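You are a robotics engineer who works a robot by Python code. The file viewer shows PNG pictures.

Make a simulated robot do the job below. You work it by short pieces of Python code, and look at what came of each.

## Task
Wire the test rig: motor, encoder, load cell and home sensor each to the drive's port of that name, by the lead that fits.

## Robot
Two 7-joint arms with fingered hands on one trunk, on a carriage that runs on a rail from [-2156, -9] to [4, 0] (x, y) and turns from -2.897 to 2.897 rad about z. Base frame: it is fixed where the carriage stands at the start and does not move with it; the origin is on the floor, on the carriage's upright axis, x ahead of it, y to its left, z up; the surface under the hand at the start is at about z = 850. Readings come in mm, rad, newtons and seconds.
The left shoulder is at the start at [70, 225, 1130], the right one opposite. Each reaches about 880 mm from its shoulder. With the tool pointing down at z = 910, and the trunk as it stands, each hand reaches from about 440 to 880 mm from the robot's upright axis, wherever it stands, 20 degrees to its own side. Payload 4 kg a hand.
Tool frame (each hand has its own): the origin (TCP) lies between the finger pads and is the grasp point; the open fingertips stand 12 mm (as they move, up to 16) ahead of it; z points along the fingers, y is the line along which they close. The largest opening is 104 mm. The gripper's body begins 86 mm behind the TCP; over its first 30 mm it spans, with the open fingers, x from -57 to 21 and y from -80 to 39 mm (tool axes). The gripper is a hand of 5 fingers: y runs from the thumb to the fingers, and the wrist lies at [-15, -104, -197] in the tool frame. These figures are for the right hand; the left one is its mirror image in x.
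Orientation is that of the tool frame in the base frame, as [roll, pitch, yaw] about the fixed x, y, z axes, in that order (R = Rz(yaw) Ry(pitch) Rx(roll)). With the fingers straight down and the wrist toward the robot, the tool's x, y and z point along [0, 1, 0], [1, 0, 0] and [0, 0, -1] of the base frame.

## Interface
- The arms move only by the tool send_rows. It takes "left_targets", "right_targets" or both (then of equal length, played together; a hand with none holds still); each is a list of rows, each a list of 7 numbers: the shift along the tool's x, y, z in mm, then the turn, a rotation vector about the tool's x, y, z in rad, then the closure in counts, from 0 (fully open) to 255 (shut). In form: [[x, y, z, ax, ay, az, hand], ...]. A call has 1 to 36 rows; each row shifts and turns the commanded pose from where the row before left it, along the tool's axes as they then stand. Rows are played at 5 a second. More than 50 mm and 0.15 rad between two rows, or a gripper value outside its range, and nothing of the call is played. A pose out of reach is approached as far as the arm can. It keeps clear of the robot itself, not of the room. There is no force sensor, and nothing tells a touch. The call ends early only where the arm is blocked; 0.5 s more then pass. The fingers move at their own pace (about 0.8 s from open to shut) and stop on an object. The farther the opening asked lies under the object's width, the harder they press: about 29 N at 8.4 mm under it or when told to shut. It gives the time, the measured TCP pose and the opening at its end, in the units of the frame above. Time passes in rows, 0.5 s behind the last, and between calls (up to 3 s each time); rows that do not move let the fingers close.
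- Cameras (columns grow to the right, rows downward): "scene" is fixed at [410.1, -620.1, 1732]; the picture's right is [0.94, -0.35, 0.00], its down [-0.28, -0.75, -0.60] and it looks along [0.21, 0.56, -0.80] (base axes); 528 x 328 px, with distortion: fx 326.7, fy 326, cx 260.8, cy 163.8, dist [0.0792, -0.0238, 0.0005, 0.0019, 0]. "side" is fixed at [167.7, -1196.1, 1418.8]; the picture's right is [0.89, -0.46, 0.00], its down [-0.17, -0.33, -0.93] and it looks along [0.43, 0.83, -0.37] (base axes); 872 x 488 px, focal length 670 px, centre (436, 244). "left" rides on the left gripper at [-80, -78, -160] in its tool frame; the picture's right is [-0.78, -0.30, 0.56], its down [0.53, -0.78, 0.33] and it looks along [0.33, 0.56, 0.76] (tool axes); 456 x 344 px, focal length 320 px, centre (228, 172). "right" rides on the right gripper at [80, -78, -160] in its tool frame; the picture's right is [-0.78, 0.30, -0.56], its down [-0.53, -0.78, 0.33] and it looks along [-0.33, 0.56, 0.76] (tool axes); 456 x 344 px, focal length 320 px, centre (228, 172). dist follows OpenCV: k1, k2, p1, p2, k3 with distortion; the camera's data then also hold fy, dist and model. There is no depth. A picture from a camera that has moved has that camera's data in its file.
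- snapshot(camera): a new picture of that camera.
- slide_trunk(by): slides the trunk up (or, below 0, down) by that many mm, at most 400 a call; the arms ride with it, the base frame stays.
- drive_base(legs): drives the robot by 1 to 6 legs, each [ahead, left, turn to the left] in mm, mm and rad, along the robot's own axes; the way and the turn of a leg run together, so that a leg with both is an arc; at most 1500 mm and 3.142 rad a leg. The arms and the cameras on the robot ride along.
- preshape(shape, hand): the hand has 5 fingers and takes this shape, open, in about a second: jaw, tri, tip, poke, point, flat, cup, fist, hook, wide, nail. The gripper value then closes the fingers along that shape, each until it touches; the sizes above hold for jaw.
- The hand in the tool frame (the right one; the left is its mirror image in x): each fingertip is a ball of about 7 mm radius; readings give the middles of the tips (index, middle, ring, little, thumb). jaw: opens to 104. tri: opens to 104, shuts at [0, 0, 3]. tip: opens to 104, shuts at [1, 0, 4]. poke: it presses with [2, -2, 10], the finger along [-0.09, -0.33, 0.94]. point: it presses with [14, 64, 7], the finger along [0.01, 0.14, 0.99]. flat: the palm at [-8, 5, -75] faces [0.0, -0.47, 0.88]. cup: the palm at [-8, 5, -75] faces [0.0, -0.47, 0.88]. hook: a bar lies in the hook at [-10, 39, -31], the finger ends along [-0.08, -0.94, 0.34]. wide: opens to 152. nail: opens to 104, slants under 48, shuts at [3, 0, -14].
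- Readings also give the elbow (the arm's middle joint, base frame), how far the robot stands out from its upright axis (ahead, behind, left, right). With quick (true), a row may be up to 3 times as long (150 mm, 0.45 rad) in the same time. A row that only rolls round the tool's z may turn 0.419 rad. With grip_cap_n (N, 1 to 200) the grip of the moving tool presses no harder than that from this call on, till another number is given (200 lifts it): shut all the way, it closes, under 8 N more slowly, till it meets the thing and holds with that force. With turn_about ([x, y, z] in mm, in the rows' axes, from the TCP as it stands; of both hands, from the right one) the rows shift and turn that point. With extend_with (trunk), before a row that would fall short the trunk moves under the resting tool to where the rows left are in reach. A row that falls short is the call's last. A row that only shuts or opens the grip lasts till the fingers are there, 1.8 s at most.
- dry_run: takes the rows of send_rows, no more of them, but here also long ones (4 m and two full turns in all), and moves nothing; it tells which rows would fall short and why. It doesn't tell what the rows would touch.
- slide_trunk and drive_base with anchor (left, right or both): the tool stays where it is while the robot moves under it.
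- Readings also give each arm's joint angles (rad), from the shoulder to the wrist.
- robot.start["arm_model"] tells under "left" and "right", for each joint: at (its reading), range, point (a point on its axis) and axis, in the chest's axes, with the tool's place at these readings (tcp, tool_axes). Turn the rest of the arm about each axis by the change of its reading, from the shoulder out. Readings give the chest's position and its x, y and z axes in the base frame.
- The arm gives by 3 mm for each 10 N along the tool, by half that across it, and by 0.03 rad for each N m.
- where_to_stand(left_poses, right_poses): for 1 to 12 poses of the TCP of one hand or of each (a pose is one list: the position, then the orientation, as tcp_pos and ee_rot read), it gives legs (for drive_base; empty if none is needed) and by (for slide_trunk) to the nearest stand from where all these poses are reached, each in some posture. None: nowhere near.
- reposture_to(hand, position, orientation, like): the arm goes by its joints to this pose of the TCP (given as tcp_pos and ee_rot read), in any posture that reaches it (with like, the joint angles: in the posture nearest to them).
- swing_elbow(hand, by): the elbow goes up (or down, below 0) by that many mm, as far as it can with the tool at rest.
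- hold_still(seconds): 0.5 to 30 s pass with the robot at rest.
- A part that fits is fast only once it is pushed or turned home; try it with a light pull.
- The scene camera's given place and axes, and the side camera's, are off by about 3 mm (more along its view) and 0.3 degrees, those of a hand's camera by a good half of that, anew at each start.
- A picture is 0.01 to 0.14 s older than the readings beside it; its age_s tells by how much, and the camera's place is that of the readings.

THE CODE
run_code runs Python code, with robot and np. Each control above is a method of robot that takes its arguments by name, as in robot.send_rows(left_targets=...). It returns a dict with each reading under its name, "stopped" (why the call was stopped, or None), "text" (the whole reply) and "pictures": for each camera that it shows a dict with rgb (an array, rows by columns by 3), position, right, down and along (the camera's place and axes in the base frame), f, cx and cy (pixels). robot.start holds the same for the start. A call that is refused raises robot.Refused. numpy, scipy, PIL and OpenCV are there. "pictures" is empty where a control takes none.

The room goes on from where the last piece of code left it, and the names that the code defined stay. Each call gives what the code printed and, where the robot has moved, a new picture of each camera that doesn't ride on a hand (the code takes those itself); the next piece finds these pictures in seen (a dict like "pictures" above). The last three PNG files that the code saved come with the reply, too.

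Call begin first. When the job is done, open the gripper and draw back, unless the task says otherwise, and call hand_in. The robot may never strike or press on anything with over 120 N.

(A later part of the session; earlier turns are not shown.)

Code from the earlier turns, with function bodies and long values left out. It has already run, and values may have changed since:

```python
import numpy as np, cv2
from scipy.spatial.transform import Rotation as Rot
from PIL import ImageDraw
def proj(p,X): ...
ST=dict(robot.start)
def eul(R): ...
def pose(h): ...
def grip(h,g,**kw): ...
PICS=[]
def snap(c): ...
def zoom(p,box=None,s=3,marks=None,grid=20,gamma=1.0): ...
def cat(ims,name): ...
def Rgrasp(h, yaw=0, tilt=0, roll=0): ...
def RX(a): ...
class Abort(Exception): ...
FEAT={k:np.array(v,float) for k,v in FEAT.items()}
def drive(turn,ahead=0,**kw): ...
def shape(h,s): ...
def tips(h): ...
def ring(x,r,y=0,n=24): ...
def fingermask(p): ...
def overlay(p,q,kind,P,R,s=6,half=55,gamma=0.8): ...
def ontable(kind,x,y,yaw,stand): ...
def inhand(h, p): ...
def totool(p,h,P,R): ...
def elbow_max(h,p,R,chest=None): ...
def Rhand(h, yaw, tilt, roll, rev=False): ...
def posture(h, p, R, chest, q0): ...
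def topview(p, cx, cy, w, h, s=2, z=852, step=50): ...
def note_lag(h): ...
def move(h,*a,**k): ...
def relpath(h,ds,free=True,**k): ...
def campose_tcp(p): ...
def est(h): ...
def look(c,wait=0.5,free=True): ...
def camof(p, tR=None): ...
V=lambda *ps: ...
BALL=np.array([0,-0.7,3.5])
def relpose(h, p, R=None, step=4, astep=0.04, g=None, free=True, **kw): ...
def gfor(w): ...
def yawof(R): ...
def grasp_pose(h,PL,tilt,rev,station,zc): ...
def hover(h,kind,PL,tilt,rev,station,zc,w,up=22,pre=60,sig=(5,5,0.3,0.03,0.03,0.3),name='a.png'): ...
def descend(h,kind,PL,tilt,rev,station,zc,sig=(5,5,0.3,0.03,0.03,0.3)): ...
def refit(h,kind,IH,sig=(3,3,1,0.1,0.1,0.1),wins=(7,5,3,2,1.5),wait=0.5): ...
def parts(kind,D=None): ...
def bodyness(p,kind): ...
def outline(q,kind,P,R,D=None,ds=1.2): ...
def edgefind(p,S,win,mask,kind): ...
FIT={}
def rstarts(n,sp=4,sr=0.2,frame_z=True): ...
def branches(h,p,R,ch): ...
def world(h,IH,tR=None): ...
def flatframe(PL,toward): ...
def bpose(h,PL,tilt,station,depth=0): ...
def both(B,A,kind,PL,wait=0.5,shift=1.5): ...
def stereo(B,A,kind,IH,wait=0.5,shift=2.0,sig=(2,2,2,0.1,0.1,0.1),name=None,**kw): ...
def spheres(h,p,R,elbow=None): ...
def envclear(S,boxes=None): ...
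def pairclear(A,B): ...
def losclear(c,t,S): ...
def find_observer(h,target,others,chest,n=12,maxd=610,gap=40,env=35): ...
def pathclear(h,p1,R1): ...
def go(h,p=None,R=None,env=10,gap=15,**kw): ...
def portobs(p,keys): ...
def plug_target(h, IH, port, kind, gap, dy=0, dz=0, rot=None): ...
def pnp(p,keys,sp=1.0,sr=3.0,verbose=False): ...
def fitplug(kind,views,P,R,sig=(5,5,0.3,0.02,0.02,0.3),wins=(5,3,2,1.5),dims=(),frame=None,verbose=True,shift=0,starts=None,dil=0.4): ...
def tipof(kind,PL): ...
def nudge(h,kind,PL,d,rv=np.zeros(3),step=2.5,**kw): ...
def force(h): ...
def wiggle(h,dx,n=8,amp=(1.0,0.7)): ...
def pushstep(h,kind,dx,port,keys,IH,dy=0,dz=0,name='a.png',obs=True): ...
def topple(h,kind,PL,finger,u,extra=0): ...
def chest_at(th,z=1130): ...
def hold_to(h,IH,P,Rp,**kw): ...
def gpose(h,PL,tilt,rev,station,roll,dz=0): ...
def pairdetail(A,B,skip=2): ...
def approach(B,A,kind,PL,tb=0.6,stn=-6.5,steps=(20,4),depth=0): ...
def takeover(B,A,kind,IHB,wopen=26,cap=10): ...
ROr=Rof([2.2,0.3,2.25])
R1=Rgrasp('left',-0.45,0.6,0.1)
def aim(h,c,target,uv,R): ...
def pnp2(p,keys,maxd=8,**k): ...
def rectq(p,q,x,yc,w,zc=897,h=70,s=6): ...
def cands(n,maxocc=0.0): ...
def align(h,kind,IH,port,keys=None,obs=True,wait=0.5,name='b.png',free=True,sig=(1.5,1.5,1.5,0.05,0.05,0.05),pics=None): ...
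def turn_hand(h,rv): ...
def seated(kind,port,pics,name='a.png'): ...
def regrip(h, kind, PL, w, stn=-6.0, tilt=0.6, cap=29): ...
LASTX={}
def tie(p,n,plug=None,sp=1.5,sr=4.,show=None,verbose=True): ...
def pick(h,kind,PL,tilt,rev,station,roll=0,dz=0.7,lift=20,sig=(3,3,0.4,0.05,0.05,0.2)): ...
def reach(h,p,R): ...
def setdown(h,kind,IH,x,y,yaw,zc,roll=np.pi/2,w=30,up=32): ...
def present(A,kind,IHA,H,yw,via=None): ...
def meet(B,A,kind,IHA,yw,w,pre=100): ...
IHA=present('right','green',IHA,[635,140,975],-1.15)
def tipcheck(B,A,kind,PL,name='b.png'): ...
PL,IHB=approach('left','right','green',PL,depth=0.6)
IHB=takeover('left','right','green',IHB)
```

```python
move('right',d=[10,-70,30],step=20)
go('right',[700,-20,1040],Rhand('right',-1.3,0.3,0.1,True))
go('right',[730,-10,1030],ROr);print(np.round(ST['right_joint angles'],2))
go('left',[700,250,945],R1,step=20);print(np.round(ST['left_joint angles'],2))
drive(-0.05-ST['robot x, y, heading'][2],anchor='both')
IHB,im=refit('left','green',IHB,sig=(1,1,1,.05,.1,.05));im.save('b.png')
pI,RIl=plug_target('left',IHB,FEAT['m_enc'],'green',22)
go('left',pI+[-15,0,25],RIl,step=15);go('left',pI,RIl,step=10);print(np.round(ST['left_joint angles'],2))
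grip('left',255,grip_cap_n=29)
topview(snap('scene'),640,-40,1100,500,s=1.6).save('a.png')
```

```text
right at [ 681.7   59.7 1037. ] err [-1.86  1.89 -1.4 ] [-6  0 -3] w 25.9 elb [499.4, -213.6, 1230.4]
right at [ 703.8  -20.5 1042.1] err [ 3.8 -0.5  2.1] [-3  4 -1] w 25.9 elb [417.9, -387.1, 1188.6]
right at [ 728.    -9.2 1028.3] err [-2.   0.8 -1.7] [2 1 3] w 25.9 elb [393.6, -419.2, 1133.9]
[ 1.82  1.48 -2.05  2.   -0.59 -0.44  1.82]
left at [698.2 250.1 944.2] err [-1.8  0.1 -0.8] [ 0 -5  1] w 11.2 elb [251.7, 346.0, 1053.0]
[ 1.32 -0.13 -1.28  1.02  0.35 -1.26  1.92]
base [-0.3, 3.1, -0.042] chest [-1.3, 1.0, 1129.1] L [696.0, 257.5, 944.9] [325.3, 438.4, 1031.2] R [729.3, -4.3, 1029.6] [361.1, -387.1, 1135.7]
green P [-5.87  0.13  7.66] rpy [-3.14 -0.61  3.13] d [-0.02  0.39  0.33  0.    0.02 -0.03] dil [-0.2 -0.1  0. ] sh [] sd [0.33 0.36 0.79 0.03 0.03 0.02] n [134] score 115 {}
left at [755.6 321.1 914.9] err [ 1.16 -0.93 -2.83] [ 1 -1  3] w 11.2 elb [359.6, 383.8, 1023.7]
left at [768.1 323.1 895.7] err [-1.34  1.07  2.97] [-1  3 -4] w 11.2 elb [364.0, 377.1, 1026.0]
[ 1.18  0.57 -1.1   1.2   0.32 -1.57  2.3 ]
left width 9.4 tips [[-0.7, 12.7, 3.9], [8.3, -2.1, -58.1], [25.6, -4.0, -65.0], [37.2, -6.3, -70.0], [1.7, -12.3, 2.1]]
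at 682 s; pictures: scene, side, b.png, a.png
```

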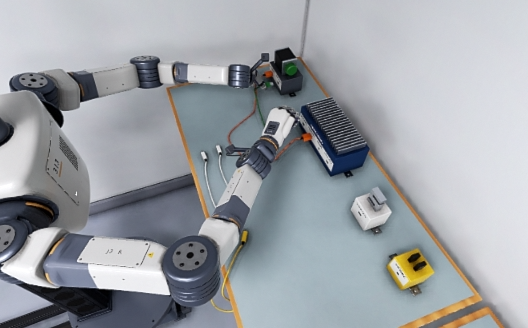

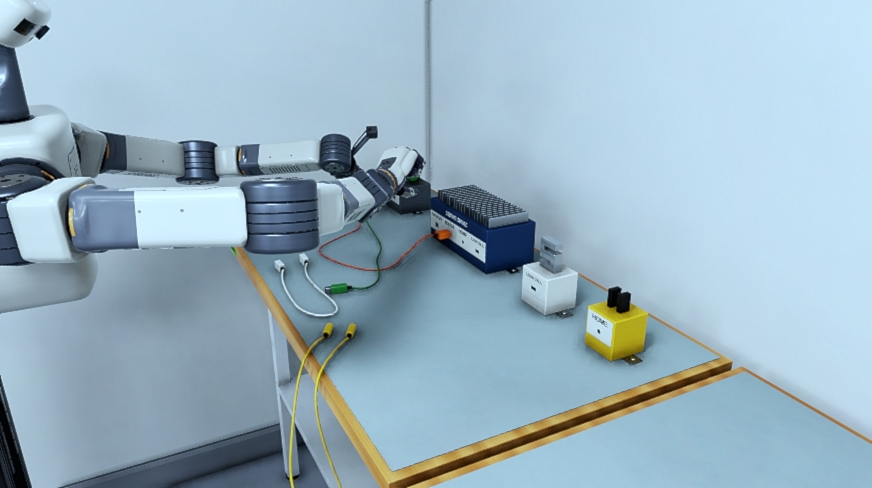

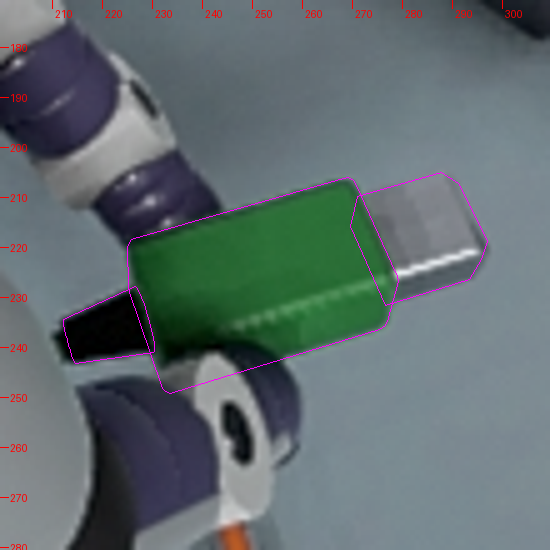

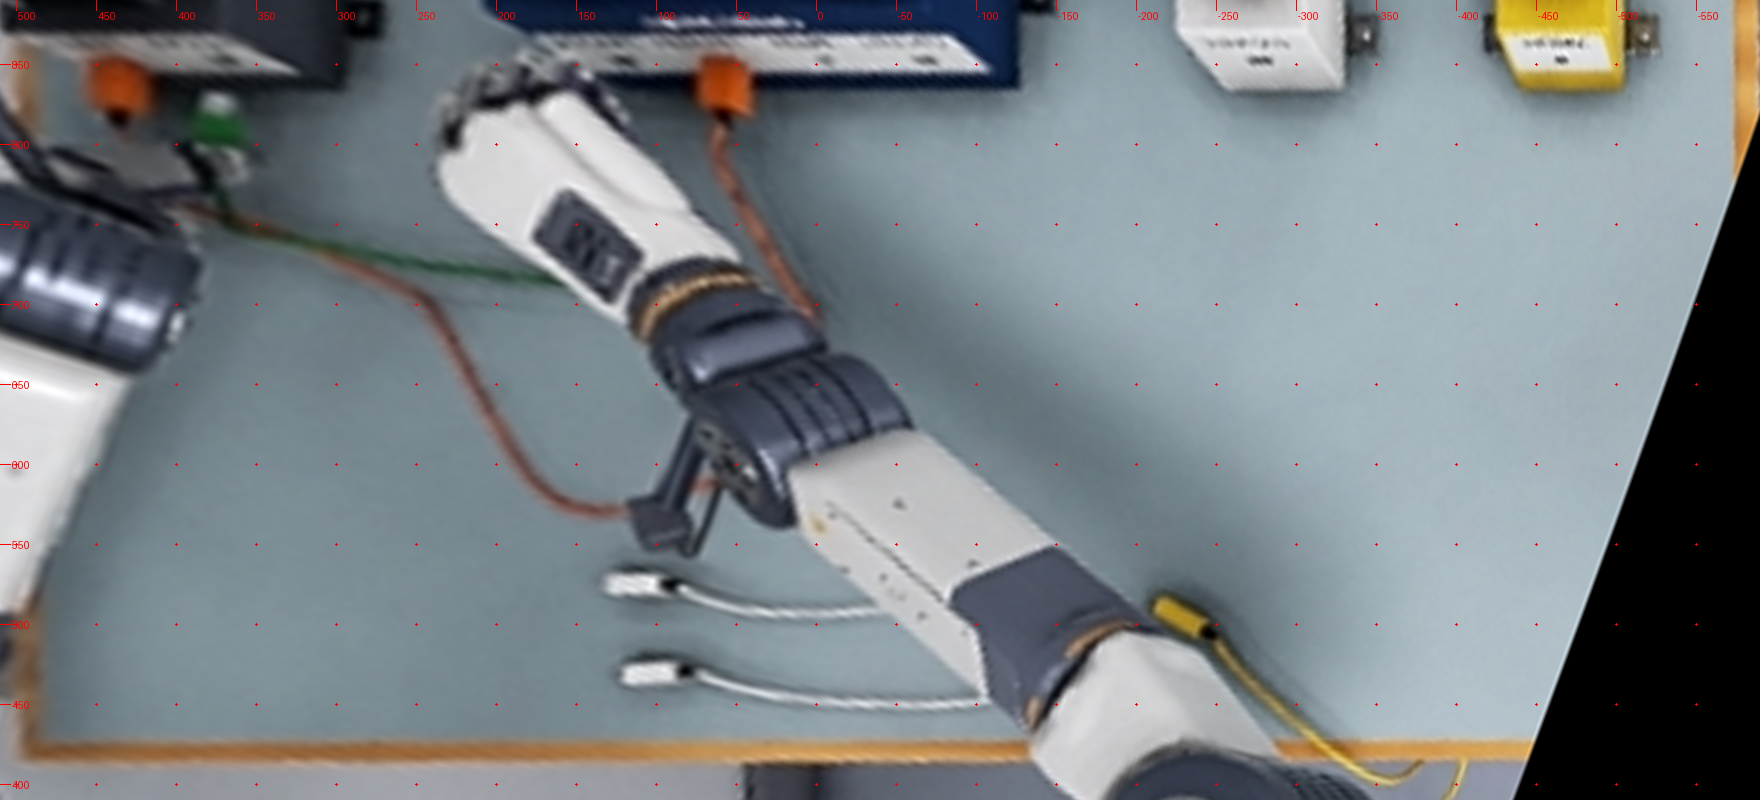

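```python
SL=spheres('left',*pose('left'),ST['left_elbow'])
for c in ([600,60,950],[605,85,945],[615,95,945],[600,100,945]):
    pO,RO2=aim('right',np.array(c,float),FEAT['m_enc'],(95,130),ROr);S=spheres('right',pO,RO2)
    print(c,pO,eul(RO2),'env',round(envclear(S)),'pair',round(pairclear(S,SL)),'d',round(elbow_max('right',pO,RO2)[1]),'low',round((S[:,2]-S[:,3]).min()))
pO,RO2=aim('right',np.array([605,85,945.]),FEAT['m_enc'],(95,130),ROr)
go('right',pO+[-15,-25,45],RO2,step=20,gap=25);go('right',pO,RO2,step=15,gap=25);print(np.round(ST['right_joint angles'],2),ST['right_elbow'])
LASTX.clear()
IHB,off,rv,PL=align('left','green',IHB,'m_enc')
cat([zoom(PICS[-2],s=2),zoom(PICS[-1],s=2)],'a.png')
```

```text
[600, 60, 950] [780.44 131.36 933.4 ] [2.25 0.28 2.42] env 25 pair 65 d 628 low 910
[605, 85, 945] [788.12 149.45 929.56] [2.24 0.28 2.38] env 19 pair 56 d 638 low 906
[615, 95, 945] [797.96 159.59 928.22] [2.25 0.28 2.38] env 9 pair 56 d 651 low 905
[600, 100, 945] [785.73 156.48 929.47] [2.25 0.29 2.34] env 23 pair 47 d 635 low 906
right at [772.3 125.3 973.6] err [-0.82  0.85 -0.96] [ 4 -3  5] w 25.9 elb [380.0, -245.5, 1018.4]
right at [788.1 148.1 928.8] err [-0.02 -1.35 -0.76] [-3  0 -1] w 25.9 elb [362.3, -176.9, 983.3]
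[ 1.08 -0.15 -0.85  0.67 -1.14  0.23  1.52] [362.3, -176.9, 983.3]
 tie 250 left motor [ 0.6 -0.  -0.2  1.7 -4.3 -4.9] px 4655 rms [0.051]
 tie 251 right motor [-0.1  0.1  1.5  1.4  0.2 -5.6] px 2443 rms [0.056]
green P [778.59 323.35 892.65] rpy [ 0.01 -0.01 -0.16] d [-1.24 -0.05  0.43  0.01 -0.01 -0.15] dil [-0.3  0.2  0.1 -0.2 -0.1 -0.1] sh [ 0. -0.] sd [0.13 0.11 0.21 0.02 0.01 0.01] n [152, 89] score 182 {}
TIP-PORT [-22.44  -3.38   3.2 ] plug rot mrad [   6.  -14. -162.] ball in plug [-5.78 -1.64 -0.33]
at 687 s; pictures: scene, side, b.png, a.png
```

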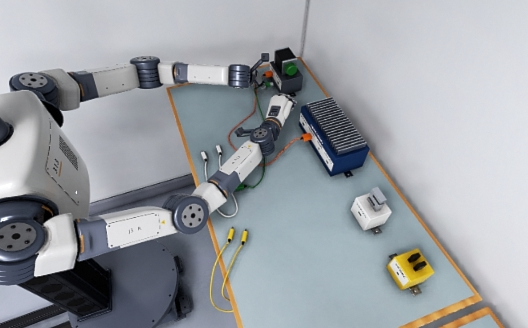

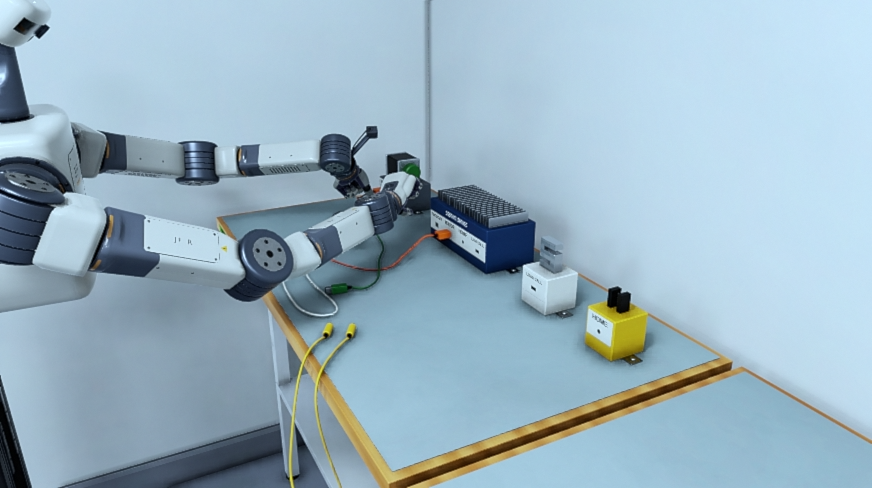

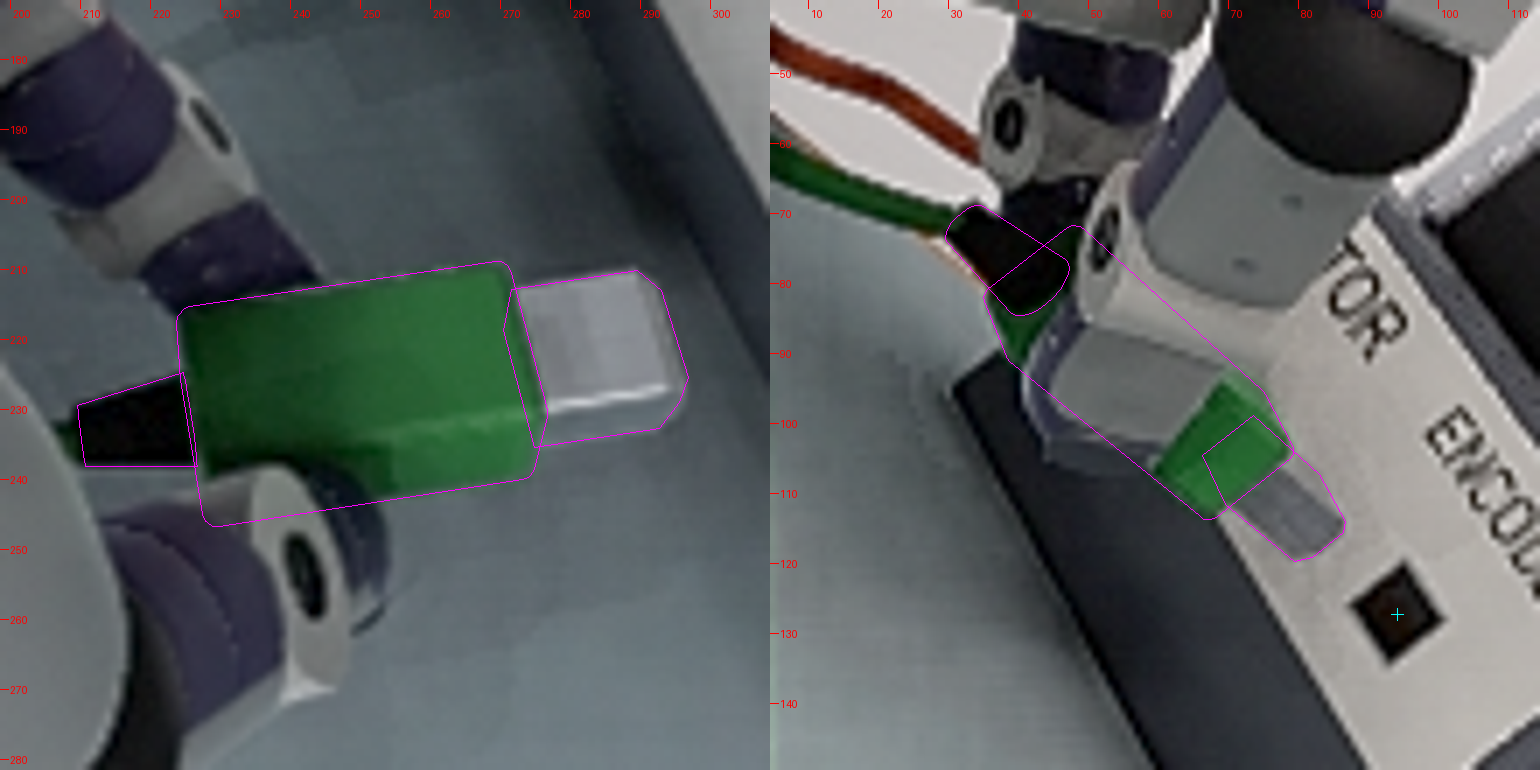

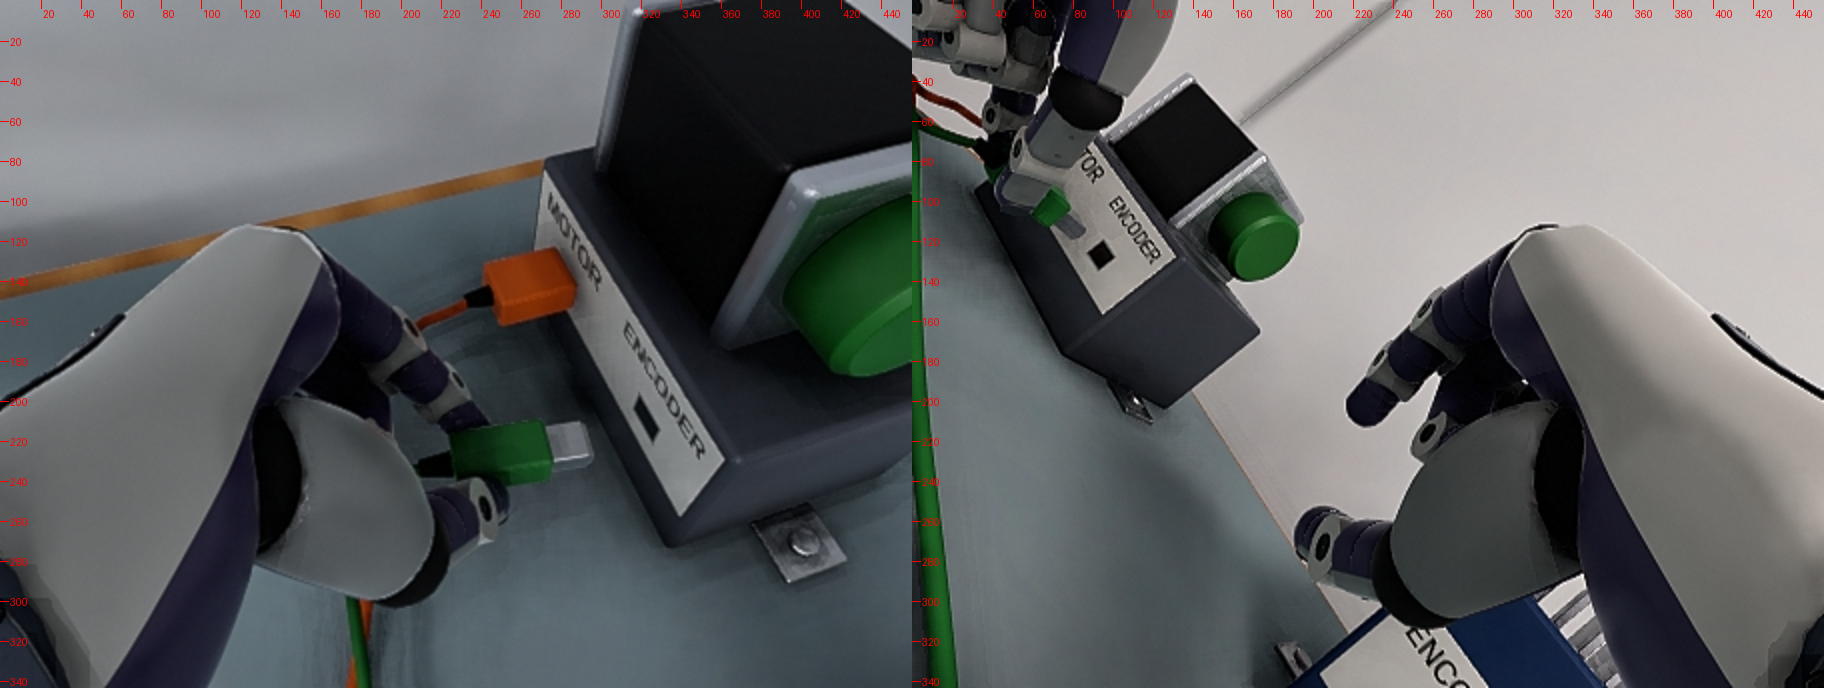

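```python
def watch(h,kind,IH,n=6,dt=0.6):
    for i in range(n):
        a=look(h,dt,free=False);q=inhand(h,a)
        I2=fitplug(kind,[(a,q)],*IH,sig=(1,1,0.5,.03,.05,.15),wins=(7,5,3,2,1.5),verbose=False)
        print(round(ST['time'],1) if 'time' in ST else '',Rot.from_matrix(Rgrasp(h,0,0.6)@I2[1]).as_rotvec().round(3),I2[0],round(FIT['score']),ST[h+'_width'],np.array(ST[h+'_fingertips'])[[0,4]].tolist());IH=I2
    return IH
IHB=watch('left','green',IHB)
```

```text
[ 0.01  0.03 -0.16] [-4.72 -0.13  6.67] 120 8.9 [[-0.7, 12.7, 3.9], [2.3, -12.1, 1.2]]
 [-0.05  0.03 -0.06] [-5.96  0.43  6.81] 122 9.1 [[-0.7, 12.7, 3.9], [-0.1, -11.6, 2.3]]
 [-0.07  0.02 -0.02] [-6.28  0.73  6.86] 119 9.1 [[-0.7, 12.7, 3.9], [-0.7, -12.4, 2.2]]
 [-0.06  0.02 -0.01] [-6.35  0.8   6.92] 120 9.1 [[-0.7, 12.7, 3.9], [-0.7, -12.4, 2.2]]
 [-0.06  0.02 -0.01] [-6.34  0.83  6.96] 121 9.1 [[-0.7, 12.7, 3.9], [-0.7, -12.4, 2.2]]
 [-0.05  0.02 -0.01] [-6.36  0.84  7.01] 123 9.1 [[-0.7, 12.7, 3.9], [-0.7, -12.4, 2.2]]
at 691 s; pictures: scene, side
```

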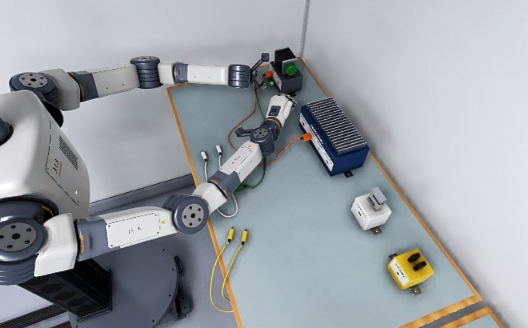

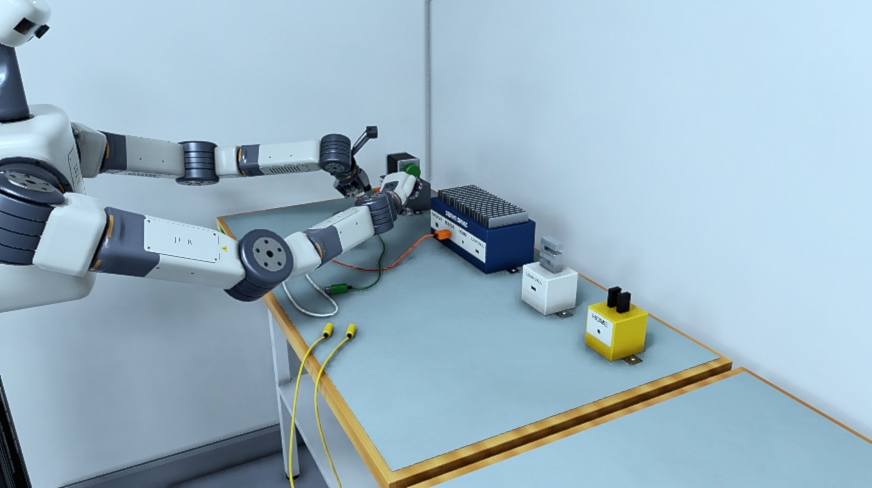

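```python
def servo(h,kind,IH,port,gaps=(7,3,2.5),tol=0.25,wait=0.8):
    IH,off,rv,PL=align(h,kind,IH,port,wait=wait)
    for i,g in enumerate(gaps):
        if FIT['score']<SC_MIN: raise Abort('poor fit')
        if i==len(gaps)-1 and np.linalg.norm(off[1:])<tol and np.abs(rv).max()<0.025: break
        d=np.array([-g,0,0])-off
        nudge(h,kind,PL,d,-rv*np.array([0.7,0.7,1]),step=3 if g>5 else 1.5)
        IH,off,rv,PL=align(h,kind,IH,port,wait=wait)
    return IH,off,rv,PL
SC_MIN=110
IHB,off,rv,PL=servo('left','green',IHB,'m_enc')
```

```text
tie 258 left motor [ 0.4 -0.2 -0.   2.3 -4.2 -4.9] px 4663 rms [0.053]
 tie 259 right motor [-0.3  0.2  1.5  1.1 -0.3 -6.4] px 2435 rms [0.057]
green P [779.79 324.08 893.24] rpy [-0.08 -0.02 -0.04] d [-0.08 -0.05  0.22 -0.03 -0.02 -0.01] dil [-0.3  0.2  0.1 -0.1 -0.2  0. ] sh [-0. -0.] sd [0.14 0.13 0.23 0.03 0.01 0.01] n [153, 80] score 170 {}
TIP-PORT [-20.89   0.97   3.94] plug rot mrad [-76. -18. -36.] ball in plug [-7.12 -1.57 -1.  ]
left at [782.  319.5 891.8] dlag [-0.99 -1.39  0.49] [ 2 -4  5] w 9.1
 tie 260 left motor [ 1.5 -0.5  0.3  0.4 -5.1 -2.3] px 3501 rms [0.071]
 tie 261 right motor [ 0.2 -0.5  1.6  0.5 -0.5 -3.9] px 1458 rms [0.089, 0.089, 0.089, 0.089, 0.089, 0.089]
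green P [794.31 320.9  890.24] rpy [-0.04 -0.03 -0.04] d [-0.19 -0.4   0.17 -0.02 -0.02 -0.04] dil [-0.3  0.3  0.1 -0.2  0.1 -0.1] sh [-0. -0.] sd [0.14 0.15 0.25 0.03 0.01 0.01] n [145, 69] score 159 {}
TIP-PORT [-6.37 -2.24  1.1 ] plug rot mrad [-41. -24. -36.] ball in plug [-6.9  -1.43 -1.07]
left at [787.6 319.3 891.2] dlag [ 1.39 -2.15  0.16] [ 0 -5  1] w 8.5
 tie 262 left motor [ 2.4 -0.1 -0.2  2.4 -5.7 -3.1] px 2840 rms [0.094, 0.11, 0.223, 0.094, 0.107, 0.212]
 tie 263 right motor [ 0.4 -1.   1.5  1.4 -0.7 -2. ] px 1137 rms [0.112, 0.112, 0.112, 0.112, 0.112, 0.112]
green P [798.9  321.94 889.54] rpy [-0.   -0.01  0.02] d [-0.07 -0.26  0.3   0.01  0.    0.02] dil [-0.   0.2  0.  -0.2  0.1  0.1] sh [-0. -0.] sd [0.16 0.17 0.26 0.03 0.01 0.01] n [144, 70] score 152 {}
TIP-PORT [-1.76  0.39 -0.09] plug rot mrad [-0. -7. 20.] ball in plug [-6.85 -1.04 -1.38]
left at [785.8 321.2 891.8] dlag [ 0.12 -0.03  0.6 ] [ 4  1 -2] w 8.5
 tie 264 left motor [ 1.9  0.3 -0.3  3.8 -2.7 -6.4] px 3026 rms [0.094, 0.094, 0.219, 0.094, 0.094, 0.195]
 tie 265 right motor [ 0.3 -0.8  1.5  1.8 -0.3 -3.1] px 1287 rms [0.107, 0.107, 0.107, 0.107, 0.107, 0.107]
green P [797.79 322.81 889.8 ] rpy [-0.01  0.   -0.  ] d [ 0.08  0.04 -0.02 -0.01 -0.    0.  ] dil [-0.   0.2  0.  -0.3  0.1  0.1] sh [-0. -0.] sd [0.16 0.16 0.26 0.03 0.01 0.01] n [149, 71] score 152 {}
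TIP-PORT [-2.86  0.64 -0.05] plug rot mrad [-10.   0.  -2.] ball in plug [-6.93 -1.06 -1.37]
at 697 s; pictures: scene, side, b.png
```

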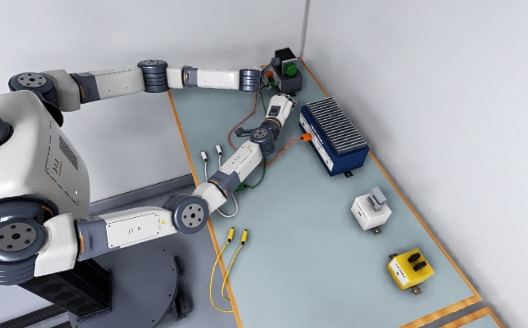

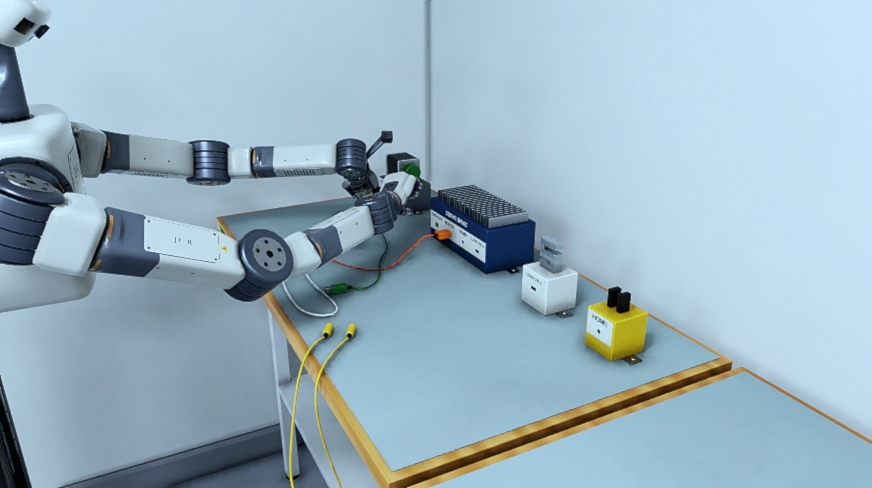

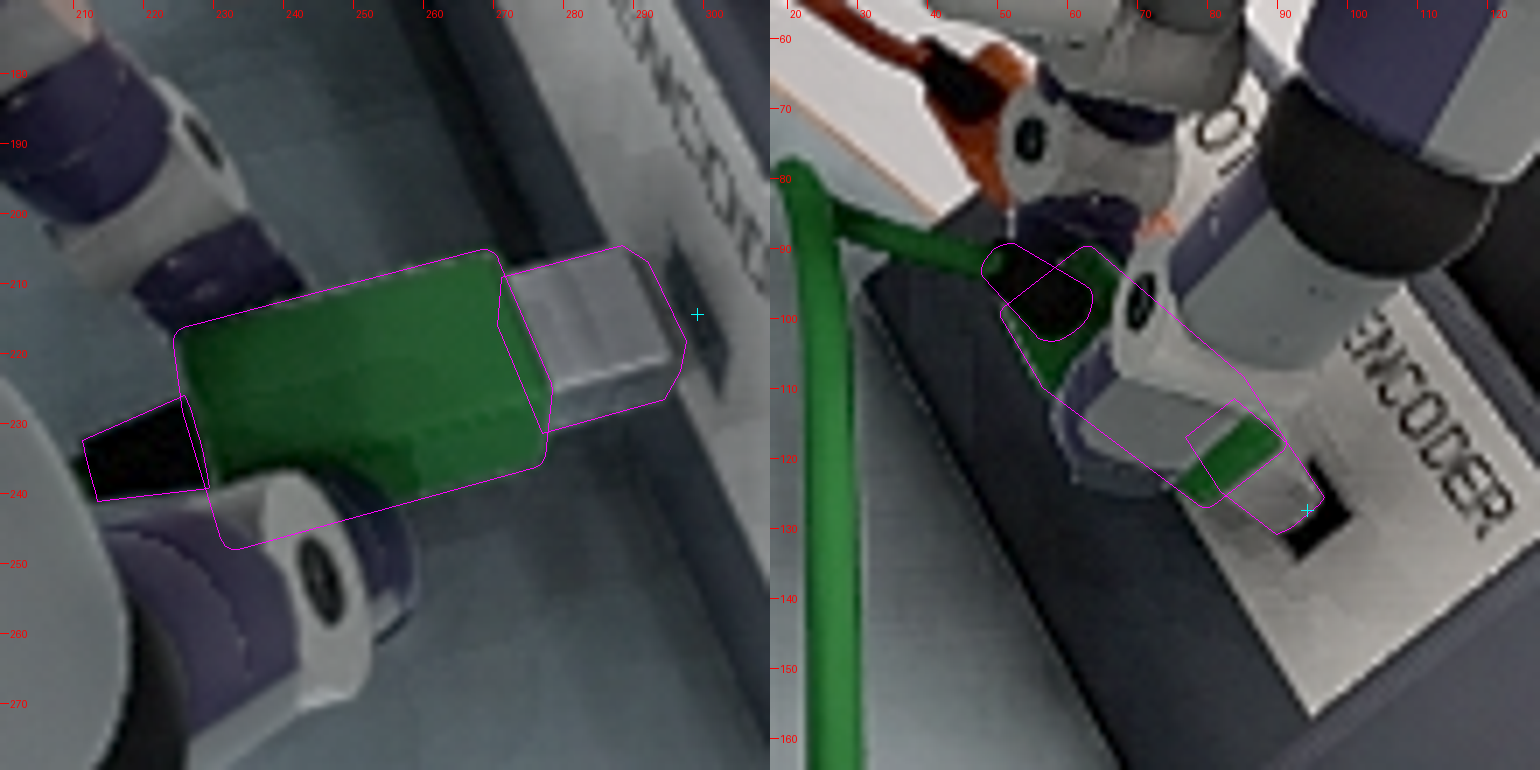

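```python
relpath('left',[[1.3,-0.65,0]],step=1)
IHB,off,rv,PL=pushstep('left','green',6.5,'m_enc',None,IHB,dz=-0.3)
```

```text
left at [789.  320.  891.6] lag [ 1.73 -0.14  2.48] [ 2  2 -2] w 8.5
left at [792.7 320.4 891.5] lag [-1.07  0.26  2.68] [ 0  2 -1] w 8.5
force [-6.53 -0.2  -0.19] chest [-1.4, 0.8, 1128.3] w 8.5
 tie 266 left motor [ 1.4  0.9 -0.5  1.8 -3.7 -5.6] px 2400 rms [0.089, 0.089, 0.22, 0.089, 0.089, 0.199]
 tie 267 right motor [ 0.4 -1.   1.6  1.5 -1.2 -1.5] px 965 rms [0.121, 0.121, 0.121, 0.121, 0.12, 0.121]
green P [803.59 322.25 889.46] rpy [0.01 0.   0.  ] d [-0.52  0.11 -0.16  0.02  0.    0.  ] dil [ 0.2  0.1  0.1 -0.1 -0.1  0.1] sh [-0.1 -0.1] sd [0.17 0.17 0.26 0.03 0.01 0.01] n [144, 73] score 145 {}
TIP-PORT [ 2.94  0.21 -0.39] plug rot mrad [10.  0.  3.] ball in plug [-6.42 -1.17 -1.19]
at 701 s; pictures: scene, side, a.png
```

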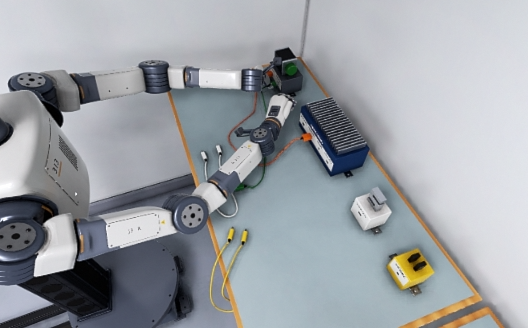

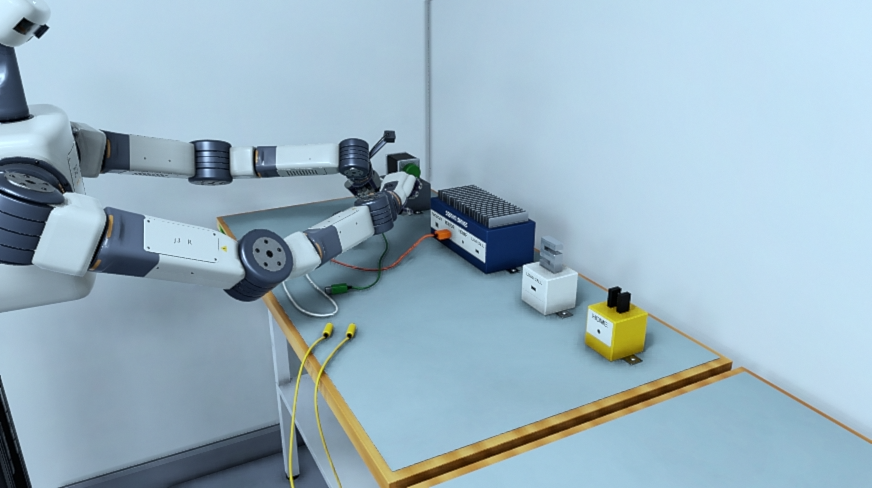

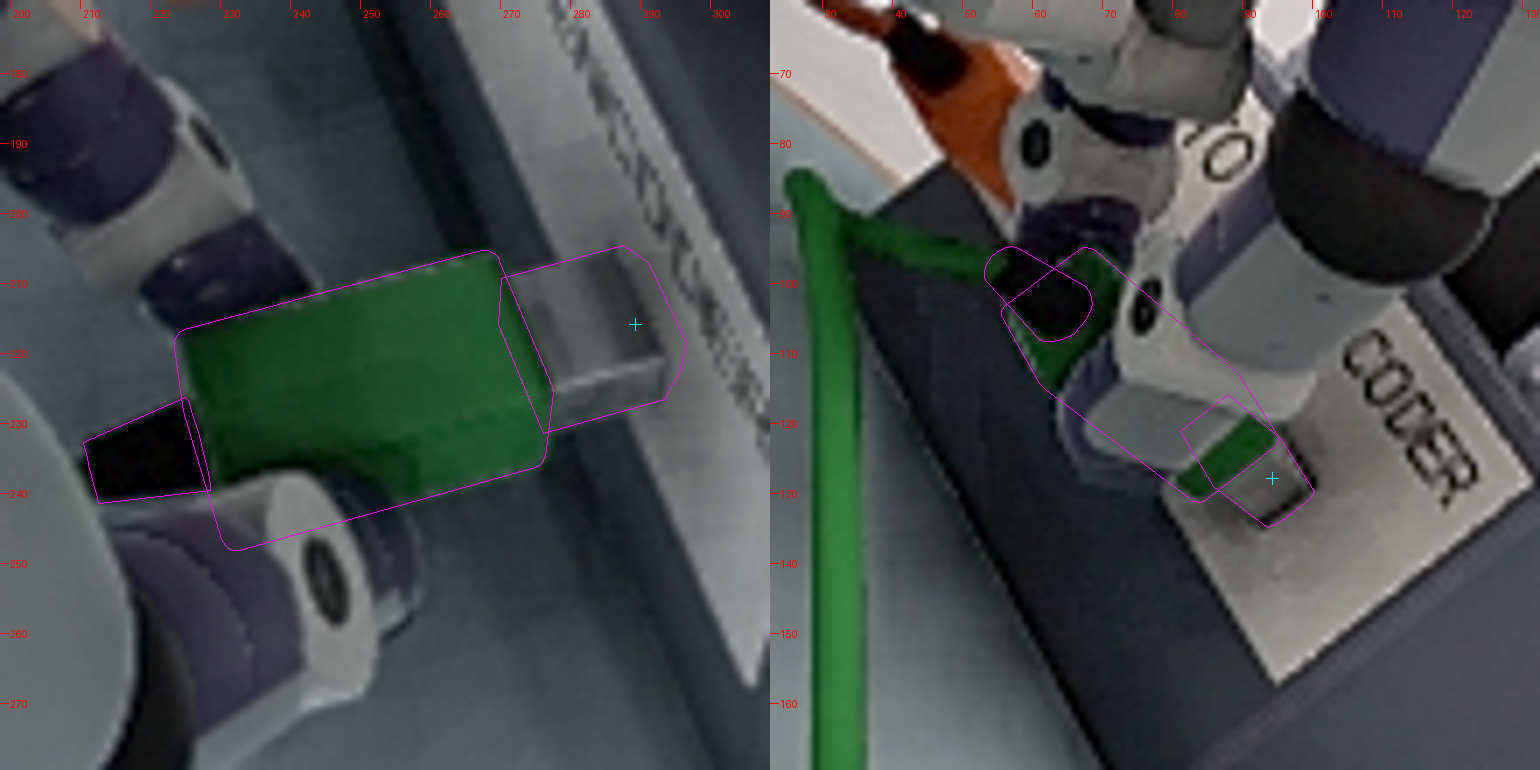

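```python
IHB,off,rv,PL=pushstep('left','green',6,'m_enc',None,IHB,dz=-0.6,name='b.png')
if off[0]>6 and np.abs(rv[1:]).max()<0.04:
    IHB,off,rv,PL=pushstep('left','green',5.5,'m_enc',None,IHB,dy=-0.5*(PL[0][1]-FEAT['m_enc'][1]),dz=-0.7-0.5*(PL[0][2]-FEAT['m_enc'][2]))
```

```text
left at [797.  321.7 891.1] lag [-2.77  1.56  2.88] [ 2  4 -1] w 9.0
force [-16.11   8.78  -1.55] chest [-2.0, -0.9, 1130.1] w 9.0
 tie 268 left motor [ 1.8  0.5  0.5  1.2 -4.7 -4.8] px 1936 rms [0.103, 0.103, 0.222, 0.103, 0.103, 0.21]
 tie 269 right motor [ 0.  -1.5  1.7  1.3 -1.5 -1.3] px 816 rms [0.119, 0.119, 0.119, 0.119, 0.119, 0.119]
green P [807.47 322.84 889.64] rpy [ 0.02  0.02 -0.01] d [-0.97 -0.16 -0.35  0.01  0.02 -0.01] dil [ 0.3 -0.1  0.   0.  -0.1  0.1] sh [-0. -0.] sd [0.17 0.18 0.29 0.03 0.01 0.01] n [144, 65] score 135 {}
TIP-PORT [ 6.81  0.45 -0.75] plug rot mrad [ 18.  19. -10.] ball in plug [-5.42 -1.09 -0.93]
left at [799.4 321.4 892.2] lag [-5.87  1.62  4.58] [1 5 1] w 9.0
force [-31.14  10.18   1.17] chest [-1.5, -0.3, 1128.4] w 9.0
 tie 270 left motor [ 2.   1.  -0.6 -0.1 -4.  -5.3] px 1801 rms [0.106, 0.106, 0.226, 0.106, 0.106, 0.206]
 tie 271 right motor [-0.1 -1.1  1.9  1.1 -2.2 -0.9] px 777 rms [0.131, 0.131, 0.131, 0.131, 0.131, 0.131]
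green P [809.18 323.01 889.48] rpy [ 0.02  0.01 -0.02] d [-0.76  0.07 -0.03  0.01 -0.01 -0.01] dil [ 0.4 -0.1  0.   0.1  0.1  0.1] sh [-0.  -0.1] sd [0.17 0.18 0.28 0.03 0.01 0.01] n [140, 60] score 131 {}
TIP-PORT [ 8.52  0.31 -0.74] plug rot mrad [ 24.  13. -21.] ball in plug [-4.65 -1.22 -0.84]
at 706 s; pictures: scene, side, b.png, a.png
```

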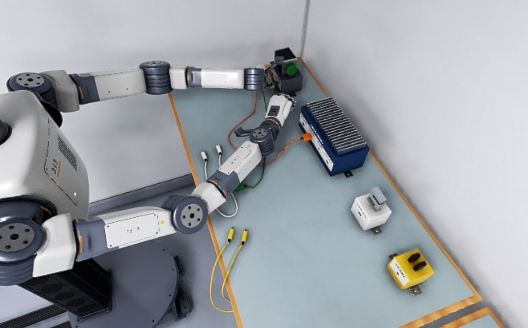

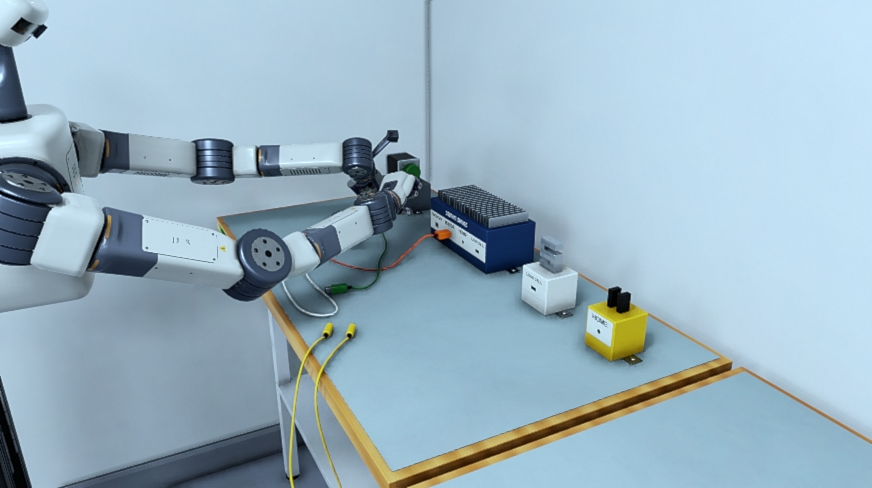

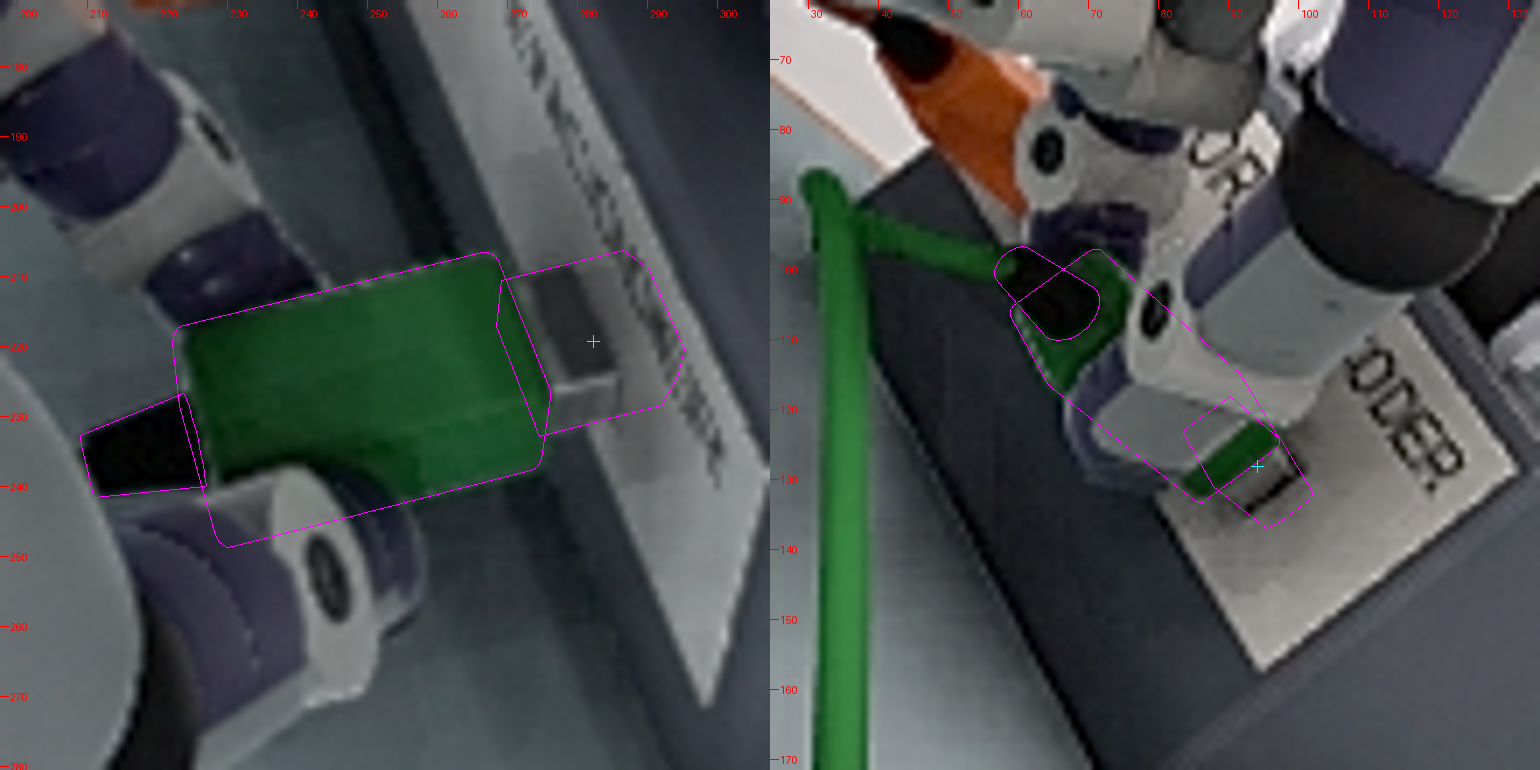

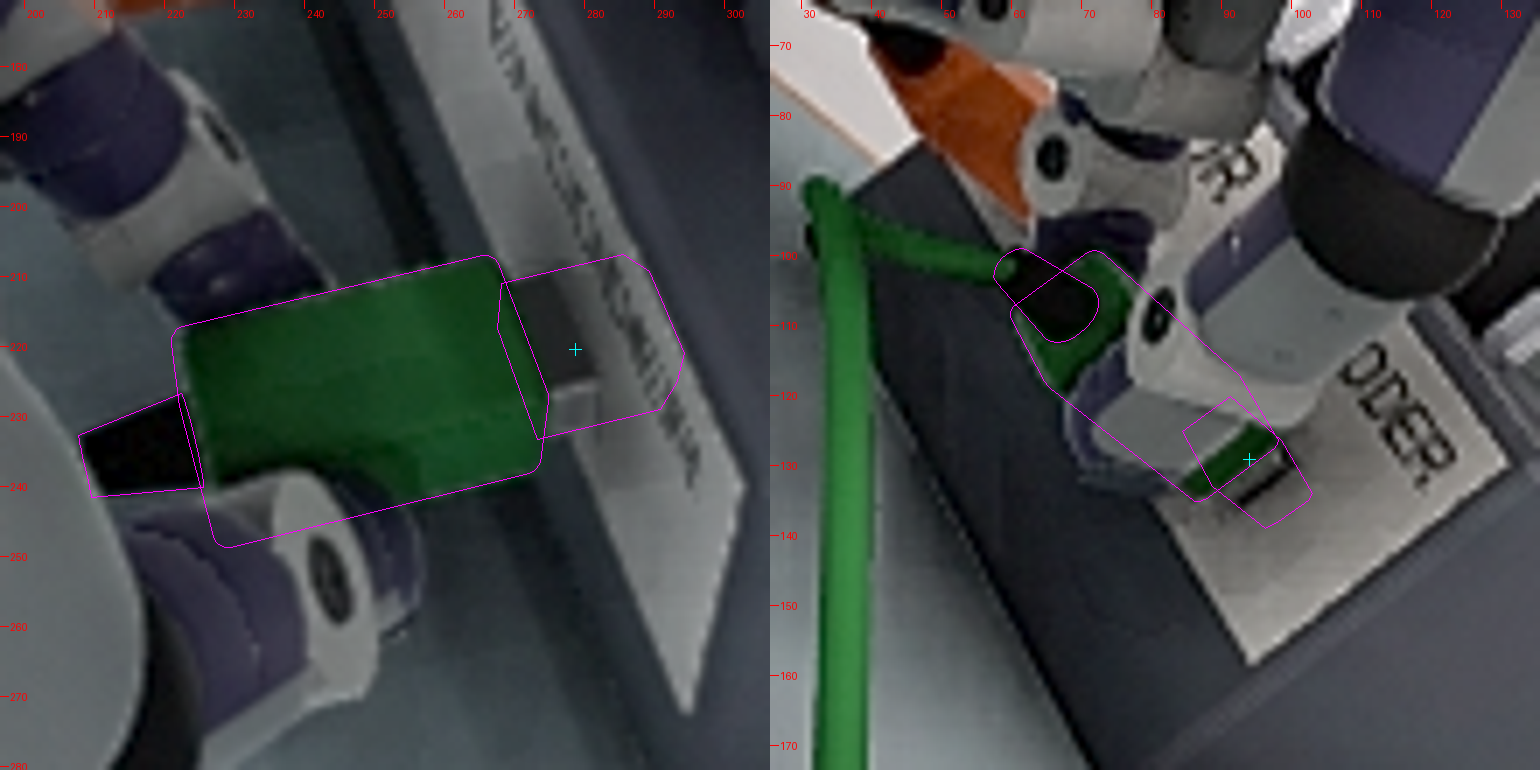

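```python
relpath('left',[[0,-0.7,0],[0,-0.7,0],[0,0,0.6],[0,0,-1.2],[0,0,0.6]],step=1,free=False);print(force('left'))
IHB,off,rv,PL=align('left','green',IHB,'m_enc',free=False,name='a.png',sig=(3,1.5,1.0,.05,.05,.05))
```

```text
left at [802.5 319.5 890.3] lag [-2.77  1.12  2.68] [2 4 0] w 9.0
[-16.33   5.82  -2.54]
 tie 272 left motor [ 1.3  0.7  0.2  1.2 -5.4 -5.1] px 1657 rms [0.116, 0.116, 0.22, 0.116, 0.116, 0.207]
 tie 273 right motor [ 0.4 -1.1  1.3  2.  -0.8 -1.8] px 457 rms [0.107, 0.107, 0.107, 0.107, 0.107, 0.107]
green P [813.24 321.26 889.35] rpy [0.04 0.01 0.06] d [ 1.44  0.27  0.76  0.01 -0.    0.08] dil [ 0.  -0.  -0.1  0.1  0.  -0. ] sh [ 0.  -0.1] sd [0.21 0.21 0.31 0.03 0.02 0.01] n [113, 58] score 103 {}
TIP-PORT [12.53  0.89 -0.66] plug rot mrad [35.  7. 61.] ball in plug [-6.18 -1.04 -1.59]
at 708 s; pictures: scene, side, a.png
```

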